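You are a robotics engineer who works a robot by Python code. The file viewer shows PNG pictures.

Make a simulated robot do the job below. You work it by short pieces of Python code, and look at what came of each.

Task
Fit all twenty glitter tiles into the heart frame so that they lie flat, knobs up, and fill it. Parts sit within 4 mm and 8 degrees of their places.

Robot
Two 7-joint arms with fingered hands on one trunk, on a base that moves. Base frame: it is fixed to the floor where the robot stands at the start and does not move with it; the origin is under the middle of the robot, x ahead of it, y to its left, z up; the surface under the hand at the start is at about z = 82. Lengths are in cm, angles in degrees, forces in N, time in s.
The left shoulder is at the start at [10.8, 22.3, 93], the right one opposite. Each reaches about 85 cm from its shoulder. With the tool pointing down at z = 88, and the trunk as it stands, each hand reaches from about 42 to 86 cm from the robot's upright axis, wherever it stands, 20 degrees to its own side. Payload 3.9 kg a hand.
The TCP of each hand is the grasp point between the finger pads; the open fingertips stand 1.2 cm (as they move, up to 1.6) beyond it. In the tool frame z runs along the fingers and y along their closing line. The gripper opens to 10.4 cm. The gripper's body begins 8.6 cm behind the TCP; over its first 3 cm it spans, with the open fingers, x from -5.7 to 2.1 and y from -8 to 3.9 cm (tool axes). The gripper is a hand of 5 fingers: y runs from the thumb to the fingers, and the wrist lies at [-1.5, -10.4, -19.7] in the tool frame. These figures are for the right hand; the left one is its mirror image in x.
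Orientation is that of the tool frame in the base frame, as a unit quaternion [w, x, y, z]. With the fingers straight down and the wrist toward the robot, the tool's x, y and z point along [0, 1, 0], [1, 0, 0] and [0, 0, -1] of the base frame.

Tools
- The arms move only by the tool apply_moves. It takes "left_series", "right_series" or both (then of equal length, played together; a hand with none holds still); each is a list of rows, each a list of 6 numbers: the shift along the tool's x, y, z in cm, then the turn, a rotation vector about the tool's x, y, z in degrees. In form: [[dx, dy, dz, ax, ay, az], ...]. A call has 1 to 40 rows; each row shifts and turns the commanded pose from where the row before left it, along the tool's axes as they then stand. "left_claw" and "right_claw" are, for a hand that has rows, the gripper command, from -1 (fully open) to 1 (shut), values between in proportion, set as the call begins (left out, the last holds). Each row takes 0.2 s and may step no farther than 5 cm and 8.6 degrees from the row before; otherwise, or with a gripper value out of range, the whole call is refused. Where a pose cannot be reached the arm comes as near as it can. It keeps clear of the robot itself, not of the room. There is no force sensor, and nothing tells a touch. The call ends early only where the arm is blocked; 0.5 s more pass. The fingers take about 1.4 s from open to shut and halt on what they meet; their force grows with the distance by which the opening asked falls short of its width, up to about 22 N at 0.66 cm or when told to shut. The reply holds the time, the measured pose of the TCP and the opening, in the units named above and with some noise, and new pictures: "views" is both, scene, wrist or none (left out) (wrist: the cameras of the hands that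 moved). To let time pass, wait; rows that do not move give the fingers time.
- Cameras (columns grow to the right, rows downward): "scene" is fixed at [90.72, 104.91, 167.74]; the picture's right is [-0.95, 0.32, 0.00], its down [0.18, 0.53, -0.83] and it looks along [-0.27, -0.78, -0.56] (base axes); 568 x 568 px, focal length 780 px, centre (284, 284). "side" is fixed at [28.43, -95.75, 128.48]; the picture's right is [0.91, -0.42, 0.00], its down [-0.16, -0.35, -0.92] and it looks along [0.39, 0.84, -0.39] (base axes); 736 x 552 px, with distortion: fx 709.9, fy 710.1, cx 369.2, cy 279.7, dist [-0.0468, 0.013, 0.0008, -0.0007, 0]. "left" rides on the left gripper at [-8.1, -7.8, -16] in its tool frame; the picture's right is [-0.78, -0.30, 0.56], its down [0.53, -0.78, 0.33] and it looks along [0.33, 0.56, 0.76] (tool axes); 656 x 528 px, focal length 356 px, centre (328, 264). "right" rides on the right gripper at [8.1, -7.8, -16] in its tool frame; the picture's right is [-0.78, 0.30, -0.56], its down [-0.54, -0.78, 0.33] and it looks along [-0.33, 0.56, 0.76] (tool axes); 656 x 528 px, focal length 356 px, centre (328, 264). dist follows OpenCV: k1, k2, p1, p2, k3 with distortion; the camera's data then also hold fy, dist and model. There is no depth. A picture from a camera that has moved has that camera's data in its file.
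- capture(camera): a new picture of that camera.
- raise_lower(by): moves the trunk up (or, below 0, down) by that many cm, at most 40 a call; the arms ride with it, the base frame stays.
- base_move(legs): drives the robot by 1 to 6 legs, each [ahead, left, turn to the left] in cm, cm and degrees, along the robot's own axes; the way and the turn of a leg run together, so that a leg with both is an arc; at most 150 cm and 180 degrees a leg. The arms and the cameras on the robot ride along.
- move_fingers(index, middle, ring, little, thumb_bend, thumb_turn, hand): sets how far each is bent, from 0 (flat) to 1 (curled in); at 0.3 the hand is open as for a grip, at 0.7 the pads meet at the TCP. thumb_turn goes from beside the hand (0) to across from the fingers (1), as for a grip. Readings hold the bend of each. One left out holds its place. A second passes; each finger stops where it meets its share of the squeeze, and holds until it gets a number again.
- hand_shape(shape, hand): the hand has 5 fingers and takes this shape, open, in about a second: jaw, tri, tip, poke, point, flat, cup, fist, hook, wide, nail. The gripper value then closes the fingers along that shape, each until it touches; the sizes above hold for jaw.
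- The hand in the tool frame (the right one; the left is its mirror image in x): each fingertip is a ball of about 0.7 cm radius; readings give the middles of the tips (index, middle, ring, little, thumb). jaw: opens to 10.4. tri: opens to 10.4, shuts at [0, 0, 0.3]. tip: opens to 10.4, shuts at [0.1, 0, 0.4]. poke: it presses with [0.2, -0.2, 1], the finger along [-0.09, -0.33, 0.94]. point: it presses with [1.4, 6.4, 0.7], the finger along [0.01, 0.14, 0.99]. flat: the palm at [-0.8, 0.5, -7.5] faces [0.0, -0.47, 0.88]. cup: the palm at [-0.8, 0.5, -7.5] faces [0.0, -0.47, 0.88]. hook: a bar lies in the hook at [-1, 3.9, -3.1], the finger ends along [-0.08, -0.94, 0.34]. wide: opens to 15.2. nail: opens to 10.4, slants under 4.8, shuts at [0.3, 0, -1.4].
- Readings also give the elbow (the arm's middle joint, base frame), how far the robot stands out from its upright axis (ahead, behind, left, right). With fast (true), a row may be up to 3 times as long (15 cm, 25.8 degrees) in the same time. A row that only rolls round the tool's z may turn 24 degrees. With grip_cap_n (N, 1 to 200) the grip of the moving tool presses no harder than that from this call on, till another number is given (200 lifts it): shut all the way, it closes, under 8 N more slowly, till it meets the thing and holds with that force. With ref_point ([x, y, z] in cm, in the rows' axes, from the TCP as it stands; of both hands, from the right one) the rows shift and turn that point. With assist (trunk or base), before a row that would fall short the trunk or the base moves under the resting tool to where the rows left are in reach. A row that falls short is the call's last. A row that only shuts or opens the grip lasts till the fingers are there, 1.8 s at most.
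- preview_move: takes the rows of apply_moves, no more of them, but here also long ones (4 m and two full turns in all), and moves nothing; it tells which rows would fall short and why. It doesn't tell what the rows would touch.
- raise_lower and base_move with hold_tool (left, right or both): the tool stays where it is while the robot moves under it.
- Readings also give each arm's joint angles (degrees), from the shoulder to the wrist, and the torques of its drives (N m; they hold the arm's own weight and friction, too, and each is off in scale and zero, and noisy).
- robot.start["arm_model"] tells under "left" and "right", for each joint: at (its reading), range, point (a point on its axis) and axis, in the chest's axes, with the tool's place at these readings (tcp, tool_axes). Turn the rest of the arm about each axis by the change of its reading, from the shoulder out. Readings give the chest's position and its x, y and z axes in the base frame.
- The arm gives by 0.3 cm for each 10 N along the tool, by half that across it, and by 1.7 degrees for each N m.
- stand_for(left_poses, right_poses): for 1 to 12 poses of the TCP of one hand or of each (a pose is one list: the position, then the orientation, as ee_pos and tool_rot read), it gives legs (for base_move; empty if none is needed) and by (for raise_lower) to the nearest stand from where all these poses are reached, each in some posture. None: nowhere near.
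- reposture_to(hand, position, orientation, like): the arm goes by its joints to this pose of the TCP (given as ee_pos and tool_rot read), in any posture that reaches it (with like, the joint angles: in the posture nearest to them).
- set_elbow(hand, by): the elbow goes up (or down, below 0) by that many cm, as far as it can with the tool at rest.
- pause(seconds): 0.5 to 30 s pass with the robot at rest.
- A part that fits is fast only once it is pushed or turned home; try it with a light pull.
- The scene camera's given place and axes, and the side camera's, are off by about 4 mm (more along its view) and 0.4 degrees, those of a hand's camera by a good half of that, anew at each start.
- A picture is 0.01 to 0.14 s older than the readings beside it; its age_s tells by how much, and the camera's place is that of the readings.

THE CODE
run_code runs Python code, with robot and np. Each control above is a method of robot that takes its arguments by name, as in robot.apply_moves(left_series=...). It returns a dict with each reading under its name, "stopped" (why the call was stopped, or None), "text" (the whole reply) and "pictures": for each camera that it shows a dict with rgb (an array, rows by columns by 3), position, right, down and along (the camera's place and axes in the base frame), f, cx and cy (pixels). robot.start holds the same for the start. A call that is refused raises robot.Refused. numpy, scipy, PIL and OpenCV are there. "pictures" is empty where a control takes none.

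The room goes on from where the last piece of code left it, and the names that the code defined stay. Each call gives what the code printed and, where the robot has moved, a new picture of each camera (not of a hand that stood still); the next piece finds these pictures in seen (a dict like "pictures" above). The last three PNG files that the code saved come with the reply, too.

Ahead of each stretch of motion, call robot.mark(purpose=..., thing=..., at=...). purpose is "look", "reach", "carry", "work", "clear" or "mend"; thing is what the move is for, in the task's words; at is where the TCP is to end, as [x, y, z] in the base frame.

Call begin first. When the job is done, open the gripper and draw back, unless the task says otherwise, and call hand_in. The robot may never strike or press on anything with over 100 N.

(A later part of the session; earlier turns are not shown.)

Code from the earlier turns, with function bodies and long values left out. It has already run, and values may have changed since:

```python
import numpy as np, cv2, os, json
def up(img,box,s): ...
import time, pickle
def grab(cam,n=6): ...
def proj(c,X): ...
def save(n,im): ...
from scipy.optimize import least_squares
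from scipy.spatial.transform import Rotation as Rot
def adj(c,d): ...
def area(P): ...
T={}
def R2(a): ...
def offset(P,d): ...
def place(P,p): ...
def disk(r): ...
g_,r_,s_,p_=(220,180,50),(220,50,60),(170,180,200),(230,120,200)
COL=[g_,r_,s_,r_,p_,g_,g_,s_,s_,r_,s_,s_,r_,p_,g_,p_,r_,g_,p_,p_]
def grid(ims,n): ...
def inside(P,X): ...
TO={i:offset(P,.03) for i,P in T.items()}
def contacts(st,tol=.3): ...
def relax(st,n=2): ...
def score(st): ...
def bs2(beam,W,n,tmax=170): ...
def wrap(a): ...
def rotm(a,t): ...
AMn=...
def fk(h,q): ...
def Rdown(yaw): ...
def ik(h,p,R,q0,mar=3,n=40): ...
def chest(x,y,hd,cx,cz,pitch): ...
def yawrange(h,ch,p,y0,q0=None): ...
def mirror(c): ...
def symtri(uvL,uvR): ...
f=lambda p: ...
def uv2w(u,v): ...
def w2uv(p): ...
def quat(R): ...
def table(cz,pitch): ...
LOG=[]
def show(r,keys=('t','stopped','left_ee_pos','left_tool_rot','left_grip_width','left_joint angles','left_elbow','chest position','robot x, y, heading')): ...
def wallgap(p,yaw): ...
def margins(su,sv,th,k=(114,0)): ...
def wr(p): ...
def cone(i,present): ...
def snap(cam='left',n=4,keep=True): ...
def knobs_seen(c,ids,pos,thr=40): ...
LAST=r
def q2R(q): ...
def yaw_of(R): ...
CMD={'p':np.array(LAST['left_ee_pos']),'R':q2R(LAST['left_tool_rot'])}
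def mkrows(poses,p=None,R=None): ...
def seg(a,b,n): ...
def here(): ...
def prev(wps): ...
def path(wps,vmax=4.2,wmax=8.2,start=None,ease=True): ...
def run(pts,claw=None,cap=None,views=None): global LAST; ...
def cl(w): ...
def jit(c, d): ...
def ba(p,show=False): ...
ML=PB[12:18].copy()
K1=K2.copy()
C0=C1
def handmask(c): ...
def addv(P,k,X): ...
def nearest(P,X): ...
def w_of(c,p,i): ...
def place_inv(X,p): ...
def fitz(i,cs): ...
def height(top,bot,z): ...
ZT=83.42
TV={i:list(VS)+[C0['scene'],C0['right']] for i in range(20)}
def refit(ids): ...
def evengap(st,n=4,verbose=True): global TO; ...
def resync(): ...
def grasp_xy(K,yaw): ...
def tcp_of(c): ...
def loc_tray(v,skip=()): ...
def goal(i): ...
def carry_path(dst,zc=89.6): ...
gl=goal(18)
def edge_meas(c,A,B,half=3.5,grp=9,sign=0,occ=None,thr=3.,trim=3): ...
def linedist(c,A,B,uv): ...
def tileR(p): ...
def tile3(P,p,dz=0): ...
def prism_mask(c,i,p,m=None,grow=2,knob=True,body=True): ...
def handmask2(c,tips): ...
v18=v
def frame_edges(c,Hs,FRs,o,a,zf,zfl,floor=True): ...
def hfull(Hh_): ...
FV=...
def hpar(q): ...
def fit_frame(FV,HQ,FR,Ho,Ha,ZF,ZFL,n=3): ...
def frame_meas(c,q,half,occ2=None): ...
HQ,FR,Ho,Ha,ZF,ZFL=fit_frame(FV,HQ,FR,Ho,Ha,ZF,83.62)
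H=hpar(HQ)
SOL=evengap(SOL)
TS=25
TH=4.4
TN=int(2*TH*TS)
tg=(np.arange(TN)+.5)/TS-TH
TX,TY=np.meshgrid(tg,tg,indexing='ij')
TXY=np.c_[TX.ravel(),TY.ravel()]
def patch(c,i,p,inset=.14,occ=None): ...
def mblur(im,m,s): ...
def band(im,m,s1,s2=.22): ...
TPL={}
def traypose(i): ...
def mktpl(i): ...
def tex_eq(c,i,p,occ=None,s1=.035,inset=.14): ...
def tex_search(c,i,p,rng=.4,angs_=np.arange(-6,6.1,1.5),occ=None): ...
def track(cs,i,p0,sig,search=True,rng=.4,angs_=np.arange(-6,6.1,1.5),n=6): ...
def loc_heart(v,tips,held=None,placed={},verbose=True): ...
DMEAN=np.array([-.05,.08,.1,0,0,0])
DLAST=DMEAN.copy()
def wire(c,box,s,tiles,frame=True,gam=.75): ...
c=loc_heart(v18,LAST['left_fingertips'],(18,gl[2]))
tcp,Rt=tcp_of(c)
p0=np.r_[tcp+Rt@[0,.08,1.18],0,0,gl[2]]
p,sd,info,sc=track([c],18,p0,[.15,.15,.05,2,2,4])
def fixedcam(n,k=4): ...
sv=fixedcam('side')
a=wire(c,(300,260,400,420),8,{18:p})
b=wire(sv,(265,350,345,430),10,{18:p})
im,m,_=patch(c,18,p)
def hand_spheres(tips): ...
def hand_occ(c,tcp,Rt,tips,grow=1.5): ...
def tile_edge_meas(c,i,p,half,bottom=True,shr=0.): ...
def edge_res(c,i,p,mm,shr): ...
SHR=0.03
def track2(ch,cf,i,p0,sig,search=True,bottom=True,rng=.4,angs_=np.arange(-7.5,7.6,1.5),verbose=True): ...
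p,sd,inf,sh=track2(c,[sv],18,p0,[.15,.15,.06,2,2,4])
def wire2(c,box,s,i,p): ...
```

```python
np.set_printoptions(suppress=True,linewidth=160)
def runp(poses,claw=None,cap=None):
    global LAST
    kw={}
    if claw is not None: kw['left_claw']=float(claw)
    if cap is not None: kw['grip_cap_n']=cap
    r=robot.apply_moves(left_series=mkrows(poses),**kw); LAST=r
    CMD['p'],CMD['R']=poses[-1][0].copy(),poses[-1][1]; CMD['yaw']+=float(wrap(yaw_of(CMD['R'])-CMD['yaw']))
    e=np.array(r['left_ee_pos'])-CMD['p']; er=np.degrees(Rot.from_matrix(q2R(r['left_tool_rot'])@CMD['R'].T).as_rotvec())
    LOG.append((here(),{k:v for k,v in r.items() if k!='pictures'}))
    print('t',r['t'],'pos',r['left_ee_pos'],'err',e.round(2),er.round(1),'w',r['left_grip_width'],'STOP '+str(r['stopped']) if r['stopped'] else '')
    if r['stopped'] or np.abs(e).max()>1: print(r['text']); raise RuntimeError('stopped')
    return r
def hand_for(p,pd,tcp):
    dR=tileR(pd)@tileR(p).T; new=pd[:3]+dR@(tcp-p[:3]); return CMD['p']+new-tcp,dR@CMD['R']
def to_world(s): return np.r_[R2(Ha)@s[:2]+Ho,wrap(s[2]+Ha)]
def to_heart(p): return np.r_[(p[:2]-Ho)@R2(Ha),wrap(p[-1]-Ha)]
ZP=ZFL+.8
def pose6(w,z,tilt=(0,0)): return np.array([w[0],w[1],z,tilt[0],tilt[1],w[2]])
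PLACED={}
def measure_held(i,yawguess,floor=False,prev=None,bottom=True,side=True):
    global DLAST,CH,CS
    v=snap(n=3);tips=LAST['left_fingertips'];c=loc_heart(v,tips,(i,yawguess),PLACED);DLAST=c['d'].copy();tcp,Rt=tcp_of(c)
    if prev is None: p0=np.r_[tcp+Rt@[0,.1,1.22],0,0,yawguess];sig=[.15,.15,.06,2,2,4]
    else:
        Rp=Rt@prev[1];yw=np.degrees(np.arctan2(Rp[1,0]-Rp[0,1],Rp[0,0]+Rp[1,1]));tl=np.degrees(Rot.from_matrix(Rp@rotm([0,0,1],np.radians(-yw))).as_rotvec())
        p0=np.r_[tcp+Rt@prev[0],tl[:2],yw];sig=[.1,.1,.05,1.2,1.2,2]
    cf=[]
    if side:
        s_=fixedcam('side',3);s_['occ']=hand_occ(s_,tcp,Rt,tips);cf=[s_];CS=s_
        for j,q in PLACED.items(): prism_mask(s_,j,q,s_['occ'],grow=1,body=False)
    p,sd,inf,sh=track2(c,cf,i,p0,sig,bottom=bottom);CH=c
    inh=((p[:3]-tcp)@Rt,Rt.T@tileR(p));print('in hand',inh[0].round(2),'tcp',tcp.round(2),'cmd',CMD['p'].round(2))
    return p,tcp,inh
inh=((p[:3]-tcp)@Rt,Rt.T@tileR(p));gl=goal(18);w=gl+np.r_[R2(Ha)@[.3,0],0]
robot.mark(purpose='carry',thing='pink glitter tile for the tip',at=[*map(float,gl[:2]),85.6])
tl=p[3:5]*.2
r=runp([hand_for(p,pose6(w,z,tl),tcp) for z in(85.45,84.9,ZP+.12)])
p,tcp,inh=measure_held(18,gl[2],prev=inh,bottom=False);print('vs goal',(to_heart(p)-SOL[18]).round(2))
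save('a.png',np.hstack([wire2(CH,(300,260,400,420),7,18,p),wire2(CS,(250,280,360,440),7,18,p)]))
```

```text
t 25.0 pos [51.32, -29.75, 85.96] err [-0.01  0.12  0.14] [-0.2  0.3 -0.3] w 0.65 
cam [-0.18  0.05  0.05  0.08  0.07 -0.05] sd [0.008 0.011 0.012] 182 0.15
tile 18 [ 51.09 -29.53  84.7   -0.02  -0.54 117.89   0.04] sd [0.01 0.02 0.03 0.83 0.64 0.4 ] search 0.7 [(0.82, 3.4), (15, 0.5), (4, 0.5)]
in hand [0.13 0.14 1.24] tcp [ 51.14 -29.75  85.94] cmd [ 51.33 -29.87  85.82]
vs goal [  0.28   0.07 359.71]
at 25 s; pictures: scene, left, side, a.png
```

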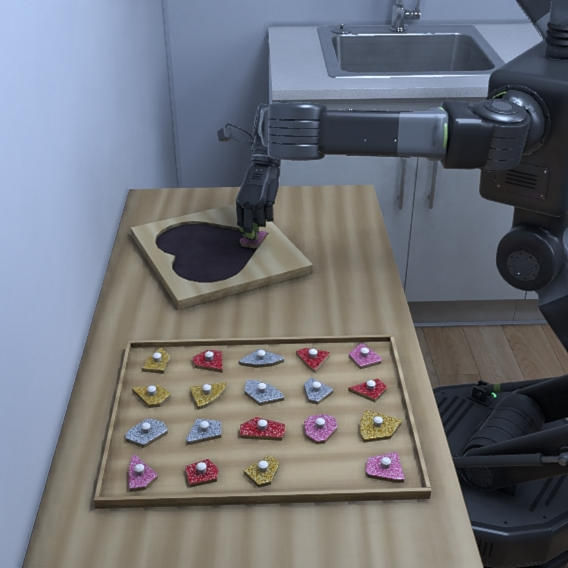

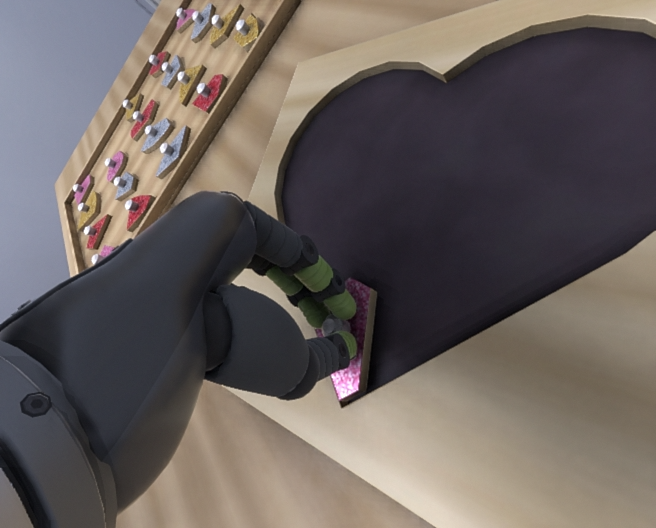

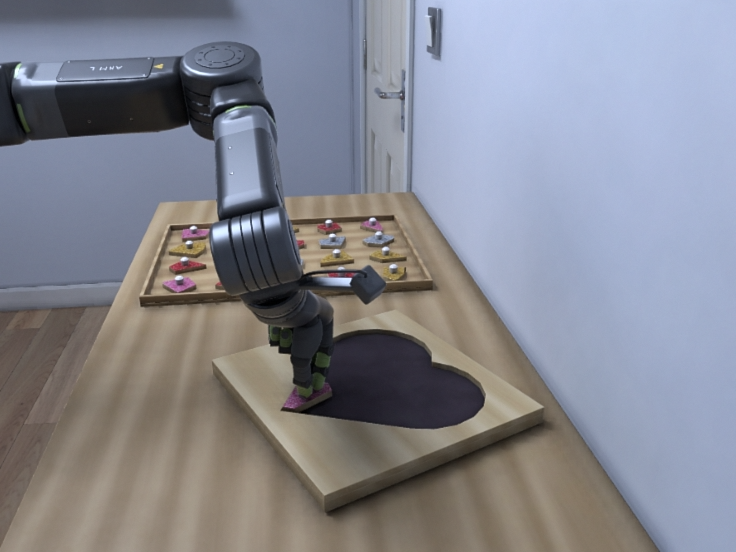

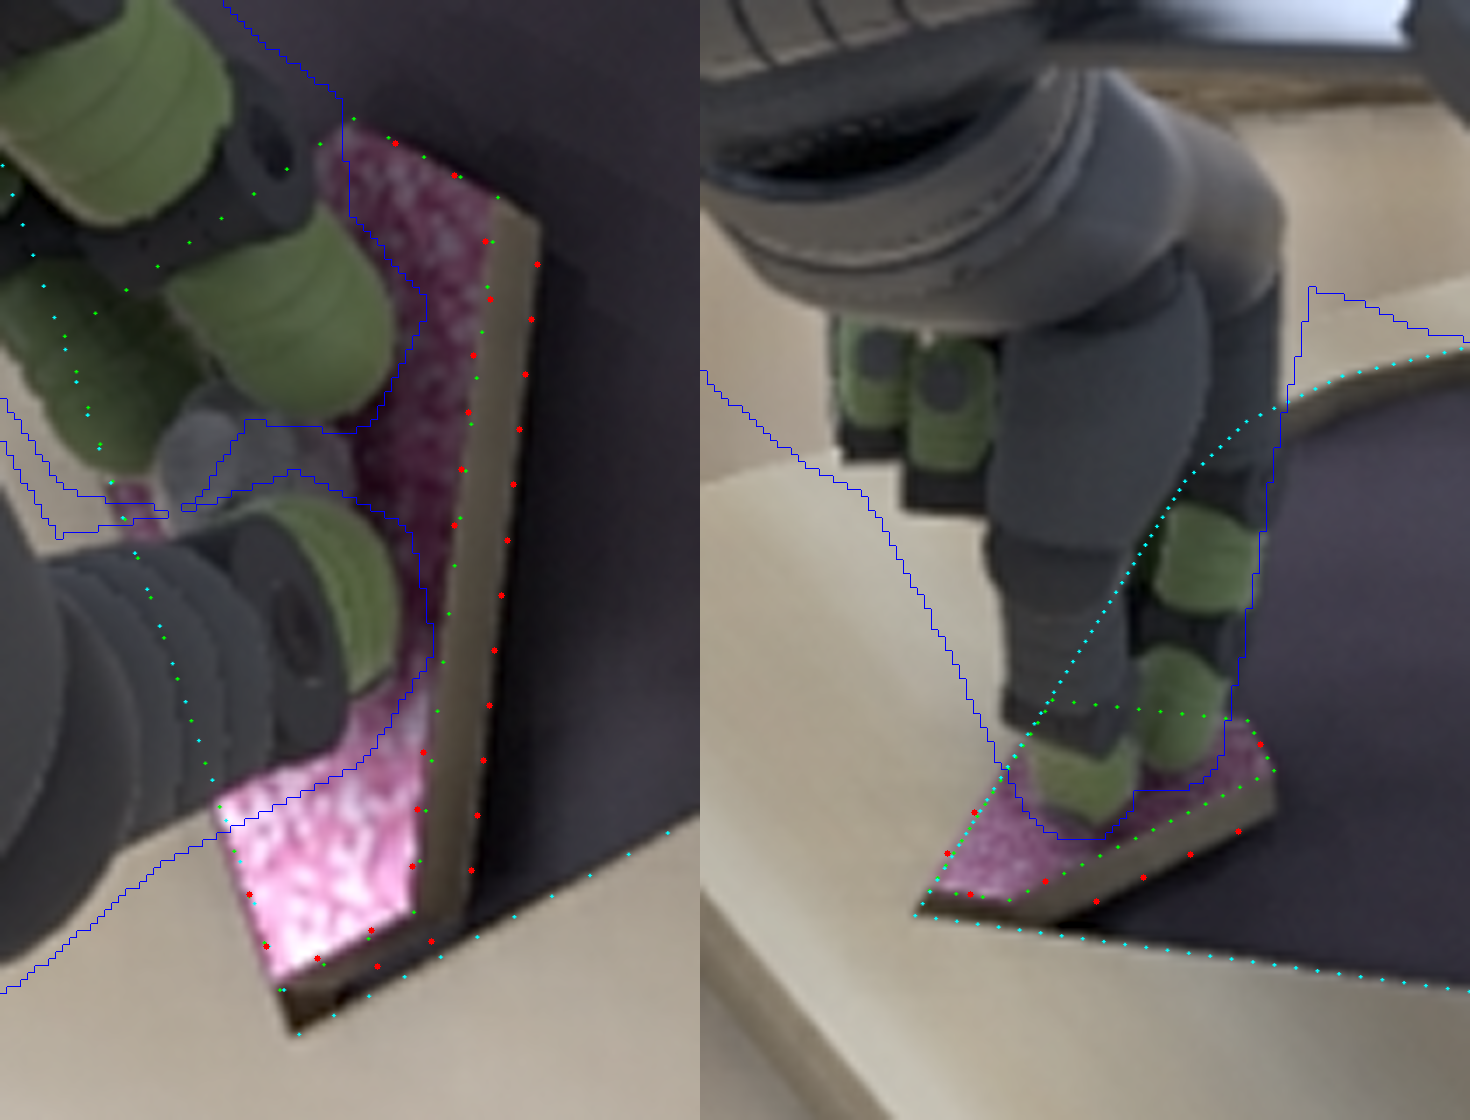

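```python
def gaps(i,s,others):
    # smallest gap at both ends of each joint of tile i (heart coordinates), from the nominal joints
    out={}
    for a,b,X0,X1,N in JN:
        if i not in(a,b): continue
        o=b if a==i else a
        if o>=0 and o not in others: continue
        ps={i:s,**({o:others[o]} if o>=0 else {})}
        out.setdefault(int(o),[]).extend(np.round(jgap((a,b,X0,X1,N),ps),2).tolist())
    return out
def mkjoints():
    global JN,TO,JG
    TO={i:offset(P,.03) for i,P in T.items()};JN=[];JG={}
    for a,b,X0,X1,N,g,_,_ in contacts(SOL):
        JN.append((int(a),int(b),X0,X1,N));JG[X0.tobytes()]=np.array(g)+(.06 if a>=0 else .03)
def jgap(j,ps,model=False):
    a,b,X0,X1,N=j;X=np.array([X0,X1]);mv=lambda o:(place(place_inv(X,SOL[o]),ps[o])-X) if o>=0 else 0*X
    return (JG[X0.tobytes()] if model else G0)+(mv(b)-mv(a))@N
G0=.06;mkjoints()
def hp(): return {j:to_heart(q) for j,q in PLACED.items()}
w=to_world(SOL[18]+[-.07,0,0])
r=runp([hand_for(p,pose6(w+np.r_[R2(Ha)@[.1,0],0],ZP+.08),tcp),hand_for(p,pose6(w,ZP-.03),tcp)])
p,tcp,inh=measure_held(18,gl[2],prev=inh,bottom=False);print('vs goal',wrap(to_heart(p)-SOL[18]).round(2),gaps(18,to_heart(p),hp()))
save('a.png',np.hstack([wire2(CH,(300,260,400,420),7,18,p),wire2(CS,(250,280,360,440),7,18,p)]))
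```

```text
t 25.6 pos [50.75, -29.82, 85.6] err [-0.25  0.16  0.09] [0.2 0.2 0.1] w 0.65 
cam [-0.04  0.11  0.07  0.03 -0.01 -0.01] sd [0.007 0.011 0.012] 170 0.16
tile 18 [ 50.74 -29.64  84.32  -0.28  -0.22 118.81   0.04] sd [0.01 0.02 0.03 0.83 0.68 0.43] search 0.67 [(0.83, 3.4), (13, 0.61), (4, 0.81)]
in hand [0.11 0.14 1.21] tcp [ 50.79 -29.85  85.53] cmd [ 51.   -29.98  85.51]
vs goal [-0.08  0.01  0.63] {-1: [0.04, -0.03, 0.0, -0.01]}
at 26 s; pictures: scene, left, side, a.png
```

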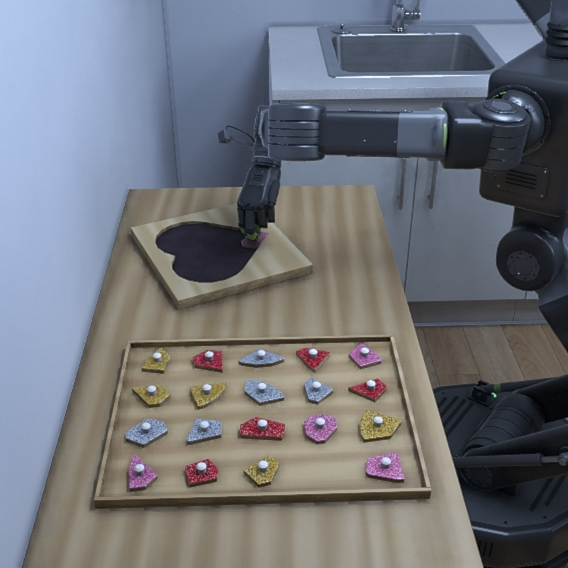

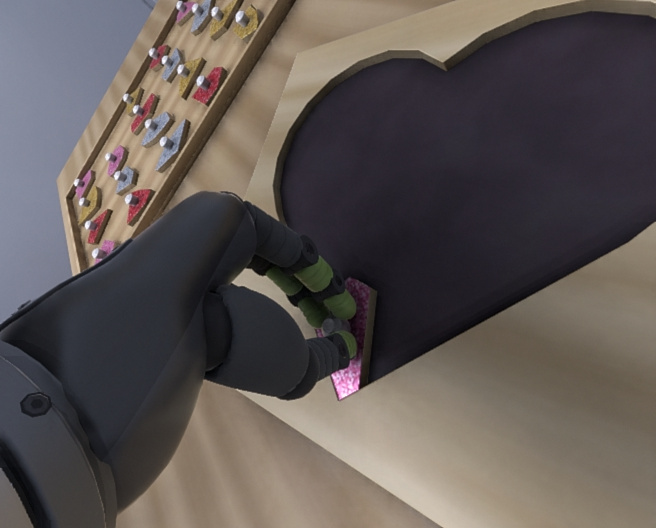

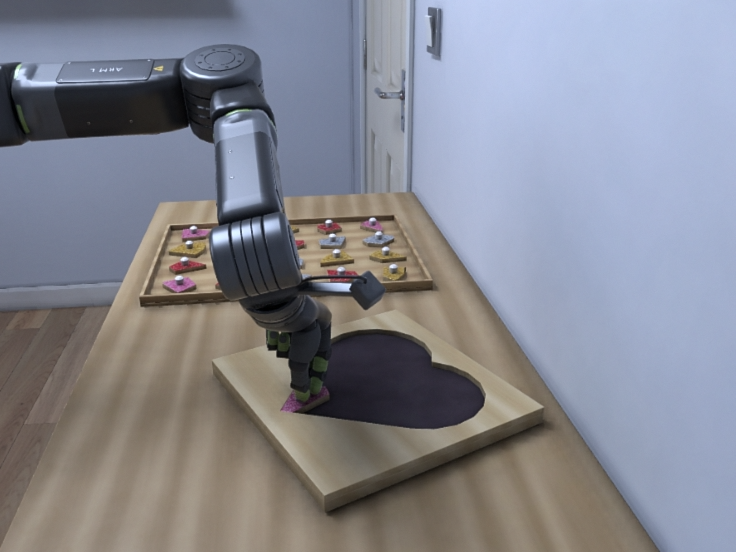

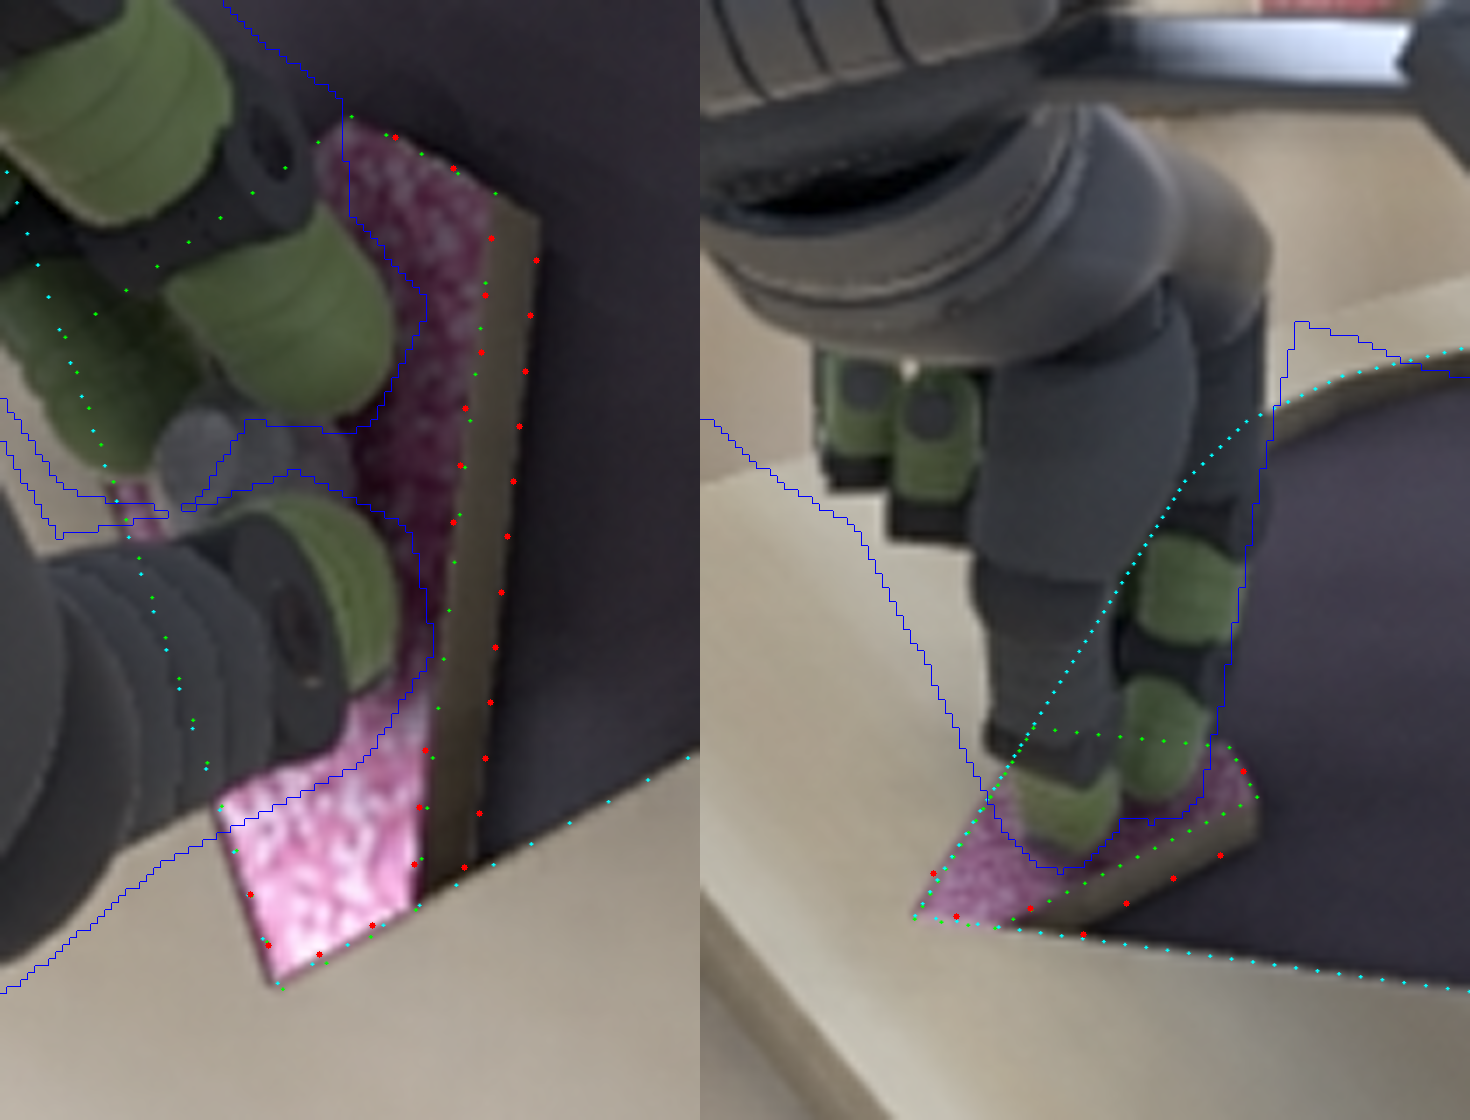

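```python
ZP=84.33;OPEN=2.6
def occ_all(c,base,skip):
    o=base.copy()
    for j,q in PLACED.items():
        if j!=skip: prism_mask(c,j,q,o,grow=1,body=False)
    return o
def update_placed(c,extra=None,ids=None,verbose=True):
    base=c['occ'].copy()
    if extra is not None: prism_mask(c,extra[0],extra[1],base,grow=2)
    out={}
    for j in (ids or list(PLACED)):
        q=PLACED[j].copy()
        if (q[:3]-c['position'])@c['along']<5: continue
        cc=dict(c);cc['occ']=occ_all(c,base,j)
        im,m,sv_=patch(cc,j,q)
        if m.sum()/TS**2<2.5 or sv_.min()<5.5: continue
        p,sd,info,sc=track([cc],j,q,[.1,.1,.004,.05,.05,2],True,.24,np.arange(-3,3.1,1.5),n=4)
        if info and info[0][0]>.5:
            d=wrap(to_heart(p)-to_heart(q));p[2:5]=[ZP,0,0];PLACED[j]=p;out[j]=(d.round(2).tolist(),info[0])
        elif info: out[j]=('low',info[0])
    if verbose: print('moved',out)
    return out
def release(i,p):
    global CH,DLAST
    robot.mark(purpose='clear',thing=NAME(i),at=[float(CMD['p'][0]),float(CMD['p'][1]),89.])
    r=runp([(CMD['p'].copy(),CMD['R'].copy())],claw=cl(OPEN))
    PLACED[i]=np.r_[p[:2],ZP,0,0,p[5]]
    v=snap(n=3);c=loc_heart(v,LAST['left_fingertips'],None,PLACED);DLAST=c['d'].copy();CH=c
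    cc=dict(c);cc['occ']=occ_all(c,c['occ'],i)
    q,sd,info,sc=track([cc],i,PLACED[i],[.1,.1,.1,2,2,2],True,.3,np.arange(-4.5,4.6,1.5));print('free fit',q.round(2),sd.round(2),info)
    update_placed(c);print('vs goal',wrap(to_heart(PLACED[i])-SOL[i]).round(2),gaps(i,to_heart(PLACED[i]),hp()))
CN={g_:'gold',r_:'red',s_:'silver',p_:'pink'}
def NAME(i): return CN[COL[i]]+' glitter tile'
release(18,p);print(LAST['left_fingertips'])
save('a.png',wire(CH,(280,250,420,420),7,{}))
```

```text
t 27.1 pos [50.77, -29.84, 85.61] err [-0.23  0.14  0.1 ] [0.1 0.3 0.1] w 2.61 
cam [-0.04  0.11  0.06  0.03 -0.02 -0.01] sd [0.008 0.012 0.013] 165 0.16
free fit [ 50.77 -29.65  84.3   -0.22  -0.08 118.07] [0.01 0.03 0.05 0.55 0.53 0.31] [(0.87, 4.7)]
moved {18: ([0.02, -0.03, -0.72], (0.87, 4.7))}
vs goal [-0.06 -0.02 -0.09] {-1: [0.03, 0.04, 0.01, 0.01]}
[[-0.76, 2.05, 0.39], [0.92, 2.02, 0.35], [2.61, -0.57, -5.77], [3.74, -0.76, -6.29], [0.06, -2.11, 0.31]]
at 27 s; pictures: scene, left, side, a.png
```

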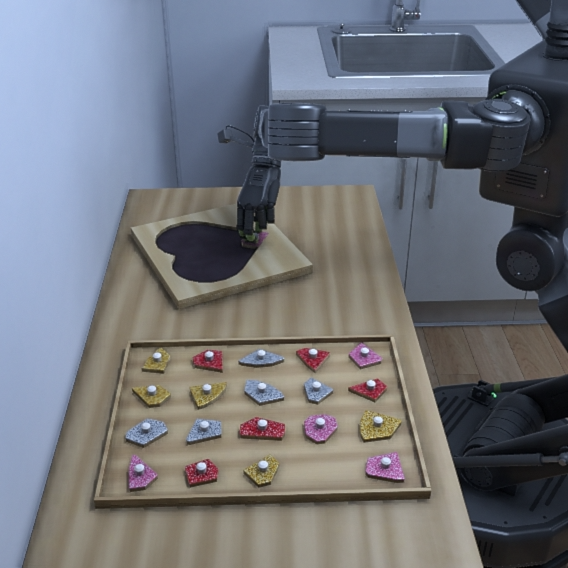

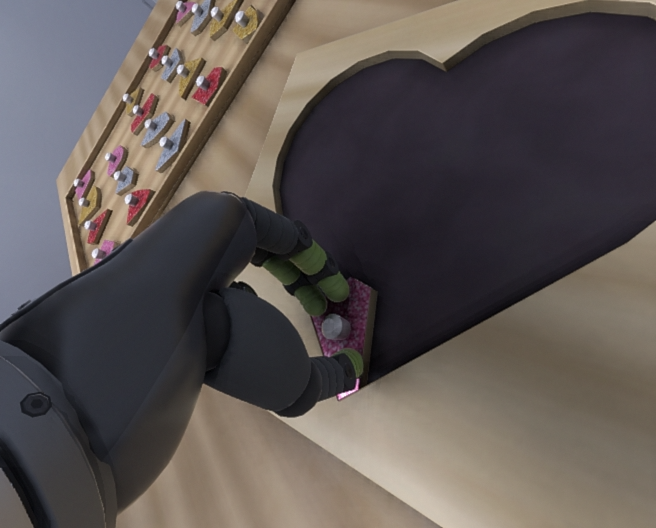

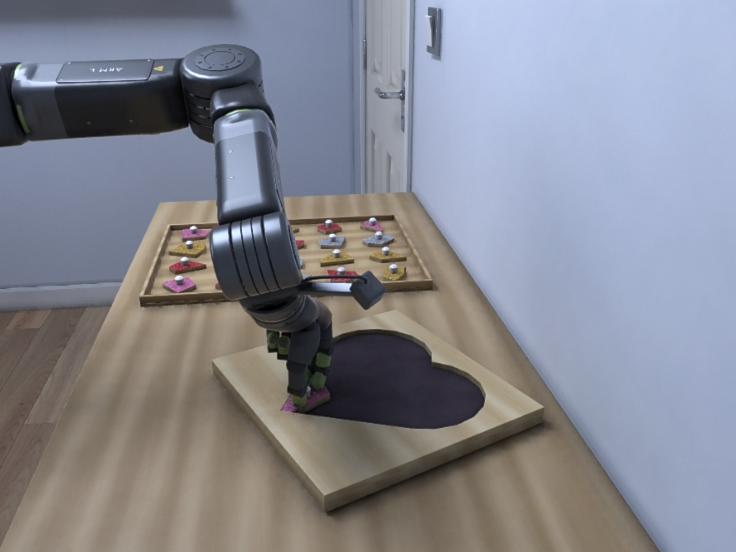

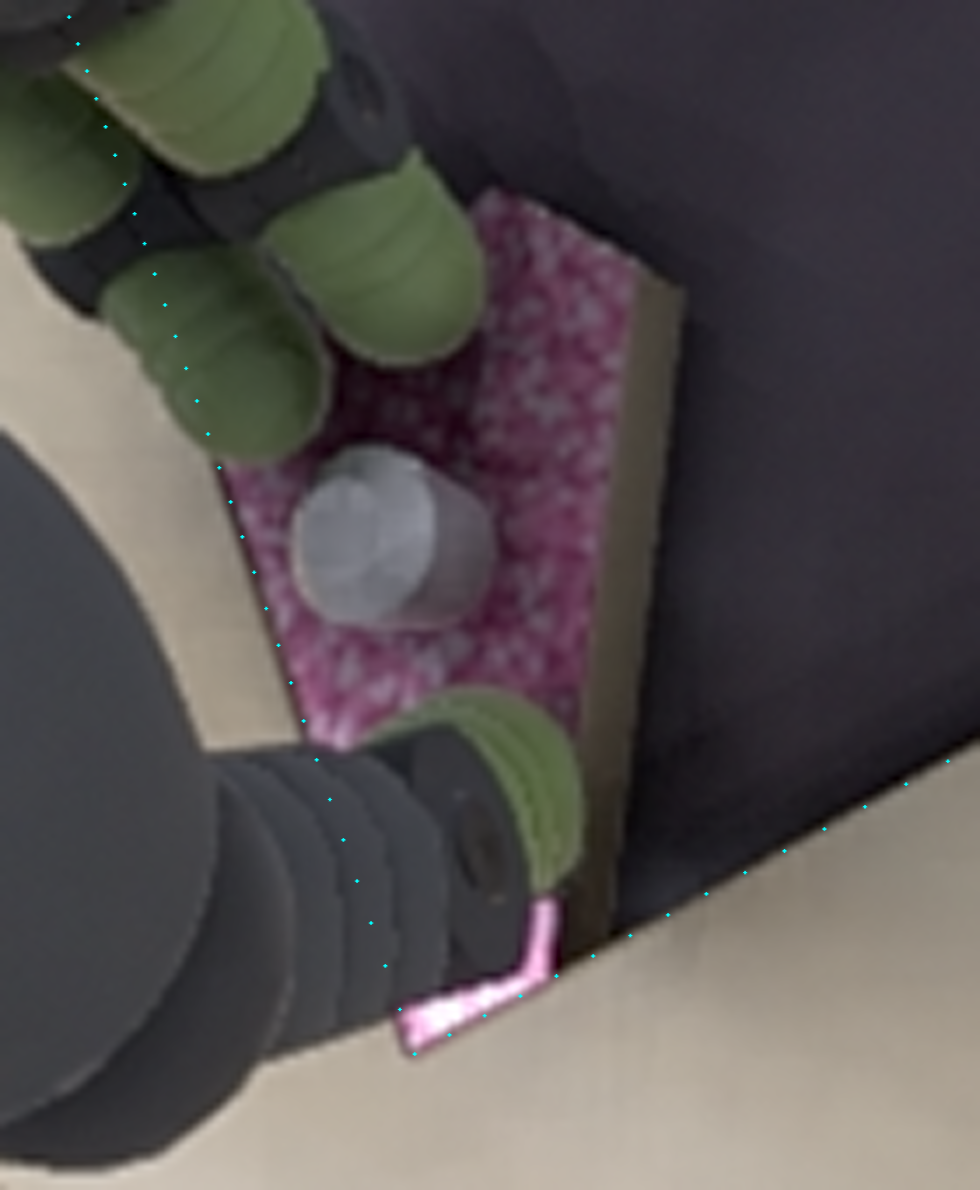

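```python
NB={i:[] for i in range(20)}
for a,b,X0,X1,N in JN:
    if a>=0:NB[a].append((b,N))
    NB[b].append((a,-N))
def plan_order(done,last=None):
    rem=[i for i in range(20) if i not in done];n=len(rem);S=np.arange(1<<n);cost=[]
    for i in rem:
        nb=sorted({j for j,_ in NB[i] if j in rem});tab=np.zeros(1<<len(nb))
        for m in range(len(tab)):
            cn=cone(i,set(done)|{j for k,j in enumerate(nb) if m>>k&1})[0];tab[m]=1/(max(cn,0)+.2)**2+20*max(0,-cn)
        idx=np.zeros(1<<n,np.int32)
        for k,j in enumerate(nb): idx|=((S>>rem.index(j))&1).astype(np.int32)<<k
        cost.append(tab[idx].astype(np.float32))
    pc=np.zeros(1<<n,np.int8)
    for k in range(n): pc+=((S>>k)&1).astype(np.int8)
    best=np.full(1<<n,1e9,np.float32);best[0]=0;arg=np.zeros(1<<n,np.int8)
    for l in range(n-1):
        s=S[pc==l]
        for k in range(n):
            t=s[(s>>k)&1==0];v=best[t]+cost[k][t];u=t|(1<<k);b=v<best[u];best[u[b]]=v[b];arg[u[b]]=k
    res_=[]
    for k in range(n):
        s=((1<<n)-1)^(1<<k);tot=best[s];o=[rem[k]]
        while s: o.append(rem[arg[s]]);s^=1<<int(arg[s])
        o=o[::-1];res_.append((float(tot),o,[round(float(cone(i,set(done)|set(o[:m]))[0]),2) for m,i in enumerate(o)]))
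    return sorted(res_)
for x in plan_order([18])[:7]: print(round(x[0],1),x[1],x[2])
```

```text
88.2 [17, 2, 15, 5, 16, 9, 13, 8, 11, 3, 14, 7, 0, 4, 1, 10, 19, 6, 12] [0.71, 0.86, 0.64, 0.48, 0.49, 0.47, 0.38, 0.19, 0.78, 0.29, 0.42, 0.19, 0.39, 0.23, 0.1, 0.04, 0.08, 0.23, -0.74]
89.7 [9, 8, 3, 11, 14, 7, 0, 4, 1, 19, 6, 12, 10, 2, 5, 15, 16, 17, 13] [0.47, 0.68, 0.63, 0.75, 0.42, 0.19, 0.39, 0.23, 0.57, 0.59, 0.23, 0.7, 0.32, 0.12, 0.38, 0.29, 0.54, -0.46, -0.9]
92.5 [17, 2, 15, 5, 16, 9, 13, 8, 11, 3, 14, 7, 0, 4, 1, 19, 6, 12, 10] [0.71, 0.86, 0.64, 0.48, 0.49, 0.47, 0.38, 0.19, 0.78, 0.29, 0.42, 0.19, 0.39, 0.23, 0.1, 0.59, 0.23, -0.37, -0.8]
93.4 [9, 8, 17, 13, 11, 16, 3, 14, 7, 0, 4, 1, 10, 19, 15, 6, 12, 2, 5] [0.47, 0.68, 0.71, 0.39, 0.78, 0.75, 0.29, 0.42, 0.19, 0.39, 0.23, 0.1, 0.57, 0.08, 0.29, 0.23, 0.04, 0.12, -0.5]
93.8 [9, 8, 3, 11, 14, 7, 0, 4, 1, 19, 6, 12, 10, 2, 5, 15, 16, 13, 17] [0.47, 0.68, 0.63, 0.75, 0.42, 0.19, 0.39, 0.23, 0.57, 0.59, 0.23, 0.7, 0.32, 0.12, 0.38, 0.29, 0.54, -0.66, -0.71]
95.3 [17, 2, 15, 5, 16, 9, 13, 8, 11, 3, 14, 12, 10, 7, 6, 1, 4, 0, 19] [0.71, 0.86, 0.64, 0.48, 0.49, 0.47, 0.38, 0.19, 0.78, 0.29, 0.42, 0.23, 0.21, 0.19, 0.09, 0.46, 0.08, 0.01, -0.64]
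95.7 [17, 2, 15, 5, 16, 9, 13, 8, 11, 3, 14, 12, 10, 7, 1, 4, 0, 19, 6] [0.71, 0.86, 0.64, 0.48, 0.49, 0.47, 0.38, 0.19, 0.78, 0.29, 0.42, 0.23, 0.21, 0.19, 0.46, 0.08, 0.01, 0.08, -0.58]
at 27 s; pictures: none, as the robot has not moved
```

```python
G0=.1
def targets(order,fixed,gmin=.03,dmax=.2,verbose=True):
    ids=list(order);ix={i:k for k,i in enumerate(ids)};rank={**{j:-1 for j in fixed},-1:-1,**ix}
    cn={i:cone(i,set(fixed)|set(ids[:k]))[0] for k,i in enumerate(ids)}
    A=[];b0=[];own=[];wall=[]
    for j in JN:
        a,b,X0,X1,N=j
        if a not in ix and b not in ix: continue
        g=jgap(j,{o:fixed.get(o,SOL[o]) for o in(a,b) if o>=0})
        for X,gg in zip((X0,X1),g):
            row=np.zeros(3*len(ids))
            for o,sg in((a,-1),(b,1)):
                if o in ix: v=X-SOL[o][:2];row[3*ix[o]:3*ix[o]+3]=sg*np.array([N[0],N[1],(N[1]*v[0]-N[0]*v[1])/3])
            A.append(row);b0.append(gg);own.append(a if rank[a]>rank[b] else b)
    A=np.array(A);b0=np.array(b0);bonus=np.array([.45*max(0,cn[o]) for o in own])
    def f(x):
        g=A@x+b0;e=np.exp(-(g+bonus-.15)/.06);v=np.clip(gmin-g,0,None);X=x.reshape(-1,3);dn=np.linalg.norm(X[:,:2],axis=1)+1e-9;ov_=np.clip(dn-dmax,0,None)
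        gr=A.T@(-e/.06-2*v*3e4)+2*x*15;G_=np.zeros_like(X);G_[:,:2]=X[:,:2]*(2*3e4*ov_/dn)[:,None];G_[:,2]=2*60*X[:,2]
        return e.sum()+3e4*(v**2).sum()+15*x@x+3e4*(ov_**2).sum()+60*(X[:,2]**2).sum(),gr+G_.ravel()
    from scipy.optimize import minimize
    x=minimize(f,np.zeros(A.shape[1]),jac=True,method='L-BFGS-B',options=dict(maxiter=2000)).x;g=A@x+b0;own=np.array(own)
    out={i:SOL[i]+x[3*k:3*k+3]*[1,1,57.3/3] for k,i in enumerate(ids)}
    if verbose: print('id cone gap clear disp:',[(i,round(float(cn[i]),2),round(float(g[own==i].min()),2),round(float((g+bonus)[own==i].min()),2),round(float(np.linalg.norm(out[i][:2]-SOL[i][:2])),2)) for i in ids if (own==i).any()][:verbose if verbose is not True else 20])
    return out
for o in([17,2,15,5,16,9,13,8,11,3,14,7,0,4,1,10,19,6,12],[9,8,3,11,14,7,0,4,1,19,6,12,10,2,5,15,16,17,13],[9,8,3,11,14,7,0,4,1,19,6,12,2,5,10,15,17,16,13],[9,8,3,11,14,7,0,4,1,19,6,12,10,13,2,5,15,16,17],[17,2,15,5,16,9,8,3,14,7,0,12,6,19,10,4,1,11,13]):
    tg_=targets(o,hp())
```

```text
id cone gap clear disp: [(17, 0.71, 0.03, 0.35, 0.11), (2, 0.86, 0.03, 0.42, 0.15), (15, 0.64, 0.03, 0.32, 0.13), (5, 0.48, 0.03, 0.25, 0.2), (16, 0.49, 0.03, 0.25, 0.18), (9, 0.47, 0.03, 0.25, 0.12), (13, 0.38, 0.03, 0.2, 0.12), (8, 0.19, 0.06, 0.14, 0.05), (11, 0.78, 0.03, 0.38, 0.12), (3, 0.29, 0.09, 0.22, 0.01), (14, 0.42, 0.03, 0.22, 0.07), (7, 0.19, 0.12, 0.21, 0.04), (0, 0.39, 0.08, 0.26, 0.02), (4, 0.23, 0.05, 0.15, 0.04), (1, 0.1, 0.11, 0.16, 0.08), (10, 0.04, 0.12, 0.14, 0.1), (19, 0.08, 0.13, 0.17, 0.07), (6, 0.23, 0.07, 0.17, 0.02), (12, -0.74, 0.12, 0.12, 0.09)]
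id cone gap clear disp: [(9, 0.47, 0.03, 0.24, 0.11), (8, 0.68, 0.03, 0.34, 0.13), (3, 0.63, 0.03, 0.31, 0.08), (11, 0.75, 0.03, 0.37, 0.18), (14, 0.42, 0.03, 0.22, 0.07), (7, 0.19, 0.13, 0.21, 0.04), (0, 0.39, 0.08, 0.26, 0.01), (4, 0.23, 0.05, 0.15, 0.02), (1, 0.57, 0.03, 0.29, 0.09), (19, 0.59, 0.03, 0.29, 0.08), (6, 0.23, 0.1, 0.2, 0.06), (12, 0.7, 0.03, 0.34, 0.08), (10, 0.32, 0.06, 0.2, 0.09), (2, 0.12, 0.11, 0.17, 0.06), (5, 0.38, 0.03, 0.2, 0.09), (15, 0.29, 0.06, 0.19, 0.16), (16, 0.54, 0.03, 0.27, 0.15), (17, -0.46, 0.13, 0.13, 0.06), (13, -0.9, 0.14, 0.14, 0.06)]
id cone gap clear disp: [(9, 0.47, 0.03, 0.24, 0.13), (8, 0.68, 0.03, 0.34, 0.15), (3, 0.63, 0.03, 0.31, 0.09), (11, 0.75, 0.03, 0.37, 0.18), (14, 0.42, 0.03, 0.22, 0.06), (7, 0.19, 0.12, 0.21, 0.03), (0, 0.39, 0.08, 0.25, 0.02), (4, 0.23, 0.04, 0.15, 0.03), (1, 0.57, 0.03, 0.29, 0.15), (19, 0.59, 0.03, 0.29, 0.08), (6, 0.23, 0.08, 0.18, 0.04), (12, 0.7, 0.03, 0.34, 0.07), (2, 0.12, 0.1, 0.15, 0.03), (5, 0.89, 0.03, 0.43, 0.05), (10, -0.06, 0.11, 0.11, 0.06), (15, 0.29, 0.05, 0.18, 0.13), (17, 0.01, 0.1, 0.1, 0.0), (16, -0.09, 0.12, 0.12, 0.03), (13, -0.9, 0.14, 0.14, 0.08)]
id cone gap clear disp: [(9, 0.47, 0.03, 0.24, 0.11), (8, 0.68, 0.03, 0.34, 0.14), (3, 0.63, 0.03, 0.31, 0.08), (11, 0.75, 0.03, 0.37, 0.2), (14, 0.42, 0.03, 0.22, 0.07), (7, 0.19, 0.12, 0.21, 0.04), (0, 0.39, 0.08, 0.26, 0.02), (4, 0.23, 0.05, 0.15, 0.02), (1, 0.57, 0.03, 0.29, 0.09), (19, 0.59, 0.03, 0.29, 0.09), (6, 0.23, 0.09, 0.19, 0.06), (12, 0.7, 0.03, 0.34, 0.08), (10, 0.32, 0.03, 0.17, 0.13), (13, -0.33, 0.14, 0.14, 0.08), (2, 0.12, 0.11, 0.16, 0.04), (5, 0.38, 0.03, 0.2, 0.09), (15, 0.29, 0.08, 0.21, 0.16), (16, -0.19, 0.14, 0.14, 0.07), (17, -0.71, 0.11, 0.11, 0.03)]
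id cone gap clear disp: [(17, 0.71, 0.03, 0.35, 0.11), (2, 0.86, 0.03, 0.42, 0.09), (15, 0.64, 0.03, 0.32, 0.07), (5, 0.48, 0.03, 0.25, 0.16), (16, 0.49, 0.03, 0.25, 0.15), (9, 0.47, 0.03, 0.24, 0.11), (8, 0.68, 0.03, 0.34, 0.07), (3, 0.63, 0.03, 0.31, 0.09), (14, 0.42, 0.03, 0.22, 0.08), (7, 0.19, 0.1, 0.19, 0.04), (0, 0.39, 0.06, 0.23, 0.05), (12, 0.23, 0.05, 0.15, 0.14), (6, 0.09, 0.11, 0.15, 0.11), (19, 0.58, 0.03, 0.29, 0.11), (10, -0.05, 0.13, 0.13, 0.03), (4, -0.16, 0.12, 0.12, 0.06), (1, 0.44, 0.03, 0.23, 0.13), (11, -0.23, 0.15, 0.15, 0.09), (13, -0.9, 0.13, 0.13, 0.02)]
at 27 s; pictures: none, as the robot has not moved
```

```python
ORDER=[9,8,3,11,14,7,0,4,1,19,6,12,10,2,5,15,16,17,13]
def feasible(i,y0,D):
    g=goal(i);a=here()
    if wallgap(K1[i],y0)<2.5 or wallgap(g,y0+D)<2.5: return 'wall'
    for f in np.linspace(0,1,9):
        if wallgap(K1[i,:2]*(1-f)+g[:2]*f,y0+D*f)<2 or wallgap(K1[i,:2]*f+a[:2]*(1-f),y0*f+a[3]*(1-f))<1.5: return 'wall-way'
    r=prev([[*a[:2],89.5,a[3]],[*K1[i,:2],89.5,y0],[*K1[i,:2],84.6,y0],[*K1[i,:2],89.5,y0],[*g[:2],89.5,y0+D],[*g[:2],85.5,y0+D]])
    return 'ok' if r['text'].startswith('every row is in reach') else r['text'].split('\n')[0][:60]
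def yaw_options(i,step=20):
    D0=goal(i)[2];out={}
    for D in(D0,D0-360*np.sign(D0)):
        if abs(D)>255: continue
        for y0 in range(-140,181,step):
            if not -200<y0+D<110: continue
            out[round(float(D),1),y0]=feasible(i,y0,D)
    return out
t0=time.time();o=yaw_options(9)
for k,x in o.items(): print(k,x)
print(time.time()-t0,here())
```

```text
(-165.9, -20) left hand would fall short: row 2, 3, 4, 5, 6, 7 (row 2: joi
(-165.9, 0) left hand would fall short: row 2, 3, 4, 5, 6 (row 2: joint 
(-165.9, 20) left hand would fall short: row 2, 3, 4, 5, 6 (row 2: joint 
(-165.9, 40) left hand would fall short: row 2, 3, 4, 5, 6 (row 2: joint 
(-165.9, 60) left hand would fall short: row 5, 6, 7 (row 5: joint 4 at i
(-165.9, 80) left hand would fall short: row 2, 3, 4, 5, 6 (row 2: joint 
(-165.9, 100) left hand would fall short: row 2, 3, 4, 5, 6 (row 2: joint 
(-165.9, 120) left hand would fall short: row 2, 3, 4, 5, 6, 7 (row 2: joi
(-165.9, 140) left hand would fall short: row 2, 3, 4, 5, 6, 7 (row 2: joi
(-165.9, 160) left hand would fall short: row 2, 3, 4, 5, 6, 7 (row 2: joi
(-165.9, 180) left hand would fall short: row 2, 3, 4, 5, 6, 7, 8 (row 2: 
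(194.1, -140) ok
(194.1, -120) left hand would fall short: row 3, 8, 9 (row 3: joint 4 at i
(194.1, -100) left hand would fall short: row 3, 4, 8, 9, 10, 11 (row 3: j
6.060381889343262 [ 51.0037485  -29.97771755  85.51020001  51.20691946]
at 27 s; pictures: scene, side
```

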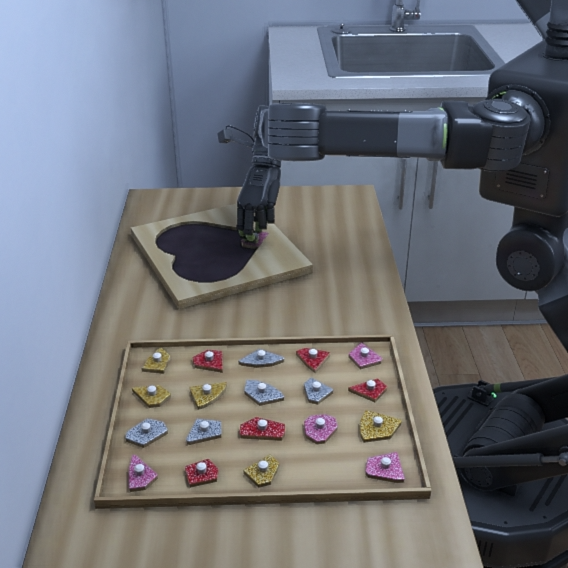

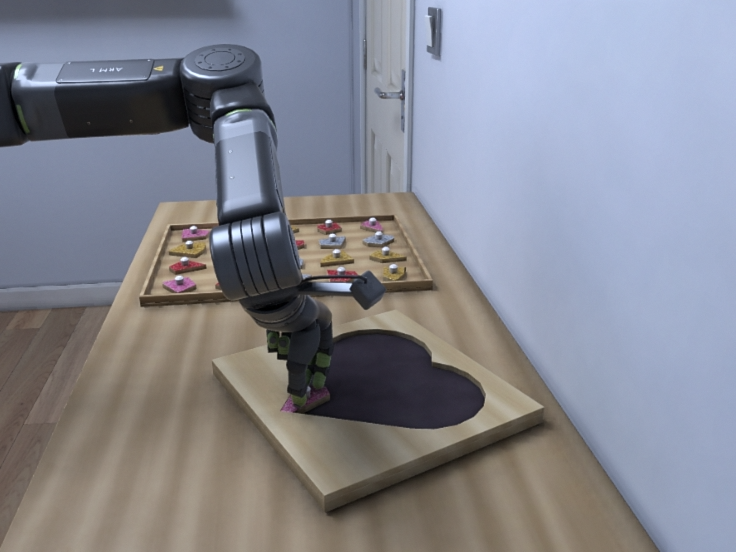

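```python
def shoulder(): 
    return np.array(LAST['chest position'])+np.array([3.68,22.31,0])@np.array(LAST['chest axes'])
WR=np.array([1.5,-10.4,-19.7])
def arc(a,b,fs):
    S=shoulder()[:2];wa=(a[:3]+Rdown(a[3])@WR)[:2]-S;wb=(b[:3]+Rdown(b[3])@WR)[:2]-S
    ra,rb=np.linalg.norm(wa),np.linalg.norm(wb);ta=np.arctan2(wa[1],wa[0]);tb=np.arctan2(wb[1],wb[0]);out=[]
    for f in fs:
        y=a[3]+(b[3]-a[3])*f;r_=ra+(rb-ra)*f;t=ta+(tb-ta)*f;ch=wa+(wb-wa)*f
        r_=max(np.linalg.norm(ch),min(r_,40)+max(0,38-(ra+rb)/2)*np.sin(np.pi*f));t=np.arctan2(ch[1],ch[0])
        out.append(np.r_[S+r_*np.array([np.cos(t),np.sin(t)])-(Rdown(y)@WR)[:2],a[2]+(b[2]-a[2])*f,y])
    return out
def prevp(pts): return robot.preview_move(left_series=mkrows([(x[:3],Rdown(x[3])) for x in pts]))
ZC=89.6
def feasible(i,y0,D,full=False):
    g=goal(i);a=here();a[2]=ZC;b=np.r_[K1[i,:2],ZC,y0];e=np.r_[g[:2],ZC,y0+D];fs=np.arange(1,11)/10
    if wallgap(K1[i],y0)<2.5 or wallgap(g,y0+D)<2.5: return 'wall'
    pts=[a]+arc(a,b,fs)+[np.r_[b[:2],84.5,y0],b]+arc(b,e,fs)+[np.r_[e[:2],85.4,e[3]]]
    if min(wallgap(x,x[3]) for x in pts)<2: return 'wall-way'
    t=prevp(pts)['text'].split('\nleft fingertips')[0]
    return 'ok' if t.startswith('every row is in reach') else (t if full else t[28:130])
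print(shoulder())
o=yaw_options(9)
for k,x in o.items(): print(k,x)
```

```text
[ 17.989682   1.24561  115.076555]
(-165.9, -20) row 11, 12, 13, 14 (row 11: joint 2 at its end (1 is at the shoulder); short by 5.3 cm and 7.0 degrees
(-165.9, 0) ok
(-165.9, 20) ok
(-165.9, 40) ok
(-165.9, 60) ok
(-165.9, 80) ok
(-165.9, 100) row 8, 9, 10, 11, 12, 13, 14, 15, 16 (row 8: joint 3, 6 at its end (1 is at the shoulder); short by 6.
(-165.9, 120) row 7, 8, 9, 10, 11, 12, 13, 14, 15, 16, 17 (row 7: joint 3, 6, 7 at its end (1 is at the shoulder); s
(-165.9, 140) row 4, 5, 6, 7, 8, 9, 10, 11, 12, 13, 14, 15, 16, 17, 18 (row 4: joint 6, 7 at its end (1 is at the sh
(-165.9, 160) row 3, 4, 5, 6, 7, 8, 9, 10, 11, 12, 13, 14, 15, 16, 17, 18 (row 3: joint 6, 7 at its end (1 is at the
(-165.9, 180) row 3, 4, 5, 6, 7, 8, 9, 10, 11, 12, 13, 14, 15, 16, 17, 18 (row 3: joint 6, 7 at its end (1 is at the
(194.1, -140) ok
(194.1, -120) ok
(194.1, -100) ok
at 27 s; pictures: scene, side
```

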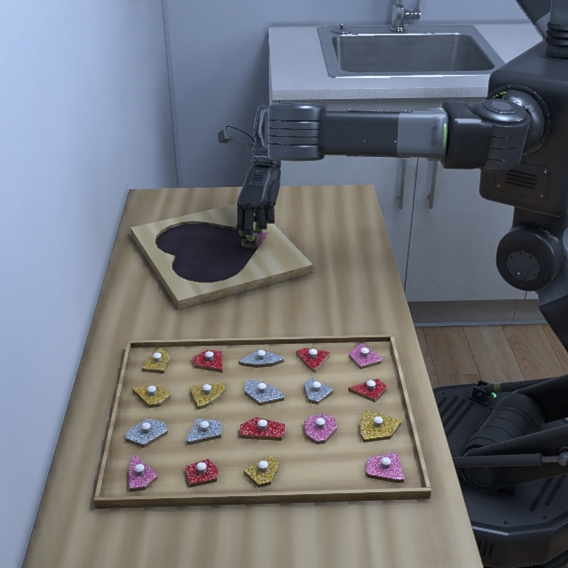

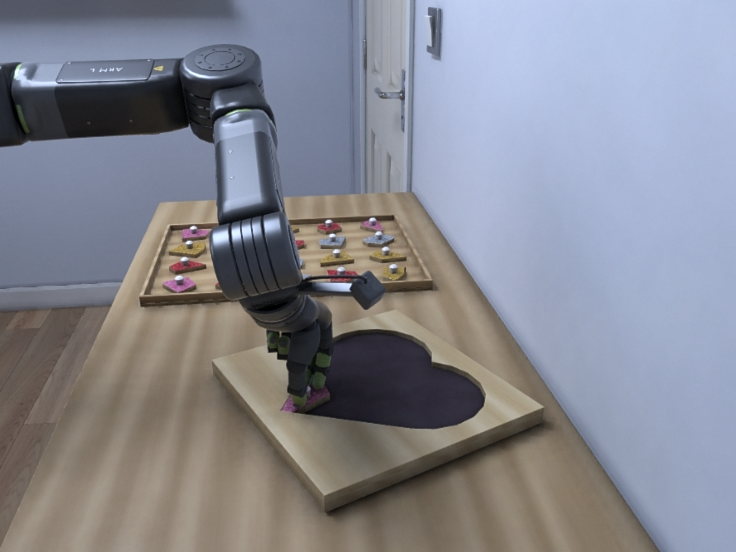

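```python
def chestpose(): return np.array(LAST['chest position']),Rot.from_matrix(np.array(LAST['chest axes']).T).as_matrix()
rng_=np.random.default_rng(0)
def elbows(x,n=60):
    c,Rc=chestpose();out=[];m=AMn['left']
    for k in range(n):
        q0=rng_.uniform([20,0,-147,40,-30,-115,-150],[170,147,20,140,160,0,150])
        q,e,pts=ik('left',Rc.T@(x[:3]-c),Rc.T@Rdown(x[3]),q0,mar=1,n=60)
        if e==0 and q[5]<0: E=c+Rc@pts[3];out.append(np.r_[w2uv(E),E[2],q])
    out=np.array(out);return out[np.argsort(out[:,2])] if len(out) else out
for y0 in(30,60,75):
    e=elbows(np.r_[K1[9,:2],84.6,y0]);print(y0);print(e[::max(1,len(e)//6)].round())
```

```text
30
[[   7.   20.   87.  -27.    3.   80.  139.   19.  -97.   27.]
 [  10.   38.  123.   74.  146. -117.  139.   26.  -57.  108.]
 [  10.   38.  123.   73.  146. -117.  139.   25.  -56.  109.]
 [  11.   38.  124.   72.  145. -116.  139.   25.  -56.  110.]
 [  48.   11.  124.  118.   41.  113.  139.  -29.  -63. -120.]
 [  12.   37.  125.   67.  143. -116.  139.   23.  -54.  116.]
 [  39.   23.  133.  -17.  130.  -84.  139.  -16.  -49. -160.]]
60
[[  22.    6.   83.    9.    2.   83.  138.  -25. -105.   18.]
 [  10.   38.  109.  104.  146. -118.  138.   33.  -96.  113.]
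 [  10.   38.  111.  100.  144. -118.  138.   34.  -94.  115.]
 [  13.   39.  117.   87.  139. -115.  138.   38.  -87.  125.]
 [  17.   38.  123.   70.  134. -110.  138.   41.  -78.  136.]
 [  40.   19.  134.  -23.  134.  -69.  138.   22.  -38. -158.]
 [  38.   23.  135.  -12.  132.  -73.  138.   29.  -42. -170.]]
75
[[  26.    3.   84.   20.    2.   83.  134.  -43. -102.   22.]
 [  12.   37.  104.  116.  145. -120.  134.   34. -112.  118.]
 [  13.   38.  108.  108.  141. -119.  134.   39. -107.  125.]
 [  16.   39.  116.   90.  134. -114.  134.   46.  -96.  138.]
 [  24.   36.  127.   49.  126.  -97.  134.   55.  -74.  156.]
 [  40.   19.  134.  -22.  135.  -65.  134.   48.  -34. -167.]
 [  39.   20.  135.  -20.  134.  -66.  134.   49.  -36. -169.]]
at 27 s; pictures: none, as the robot has not moved
```

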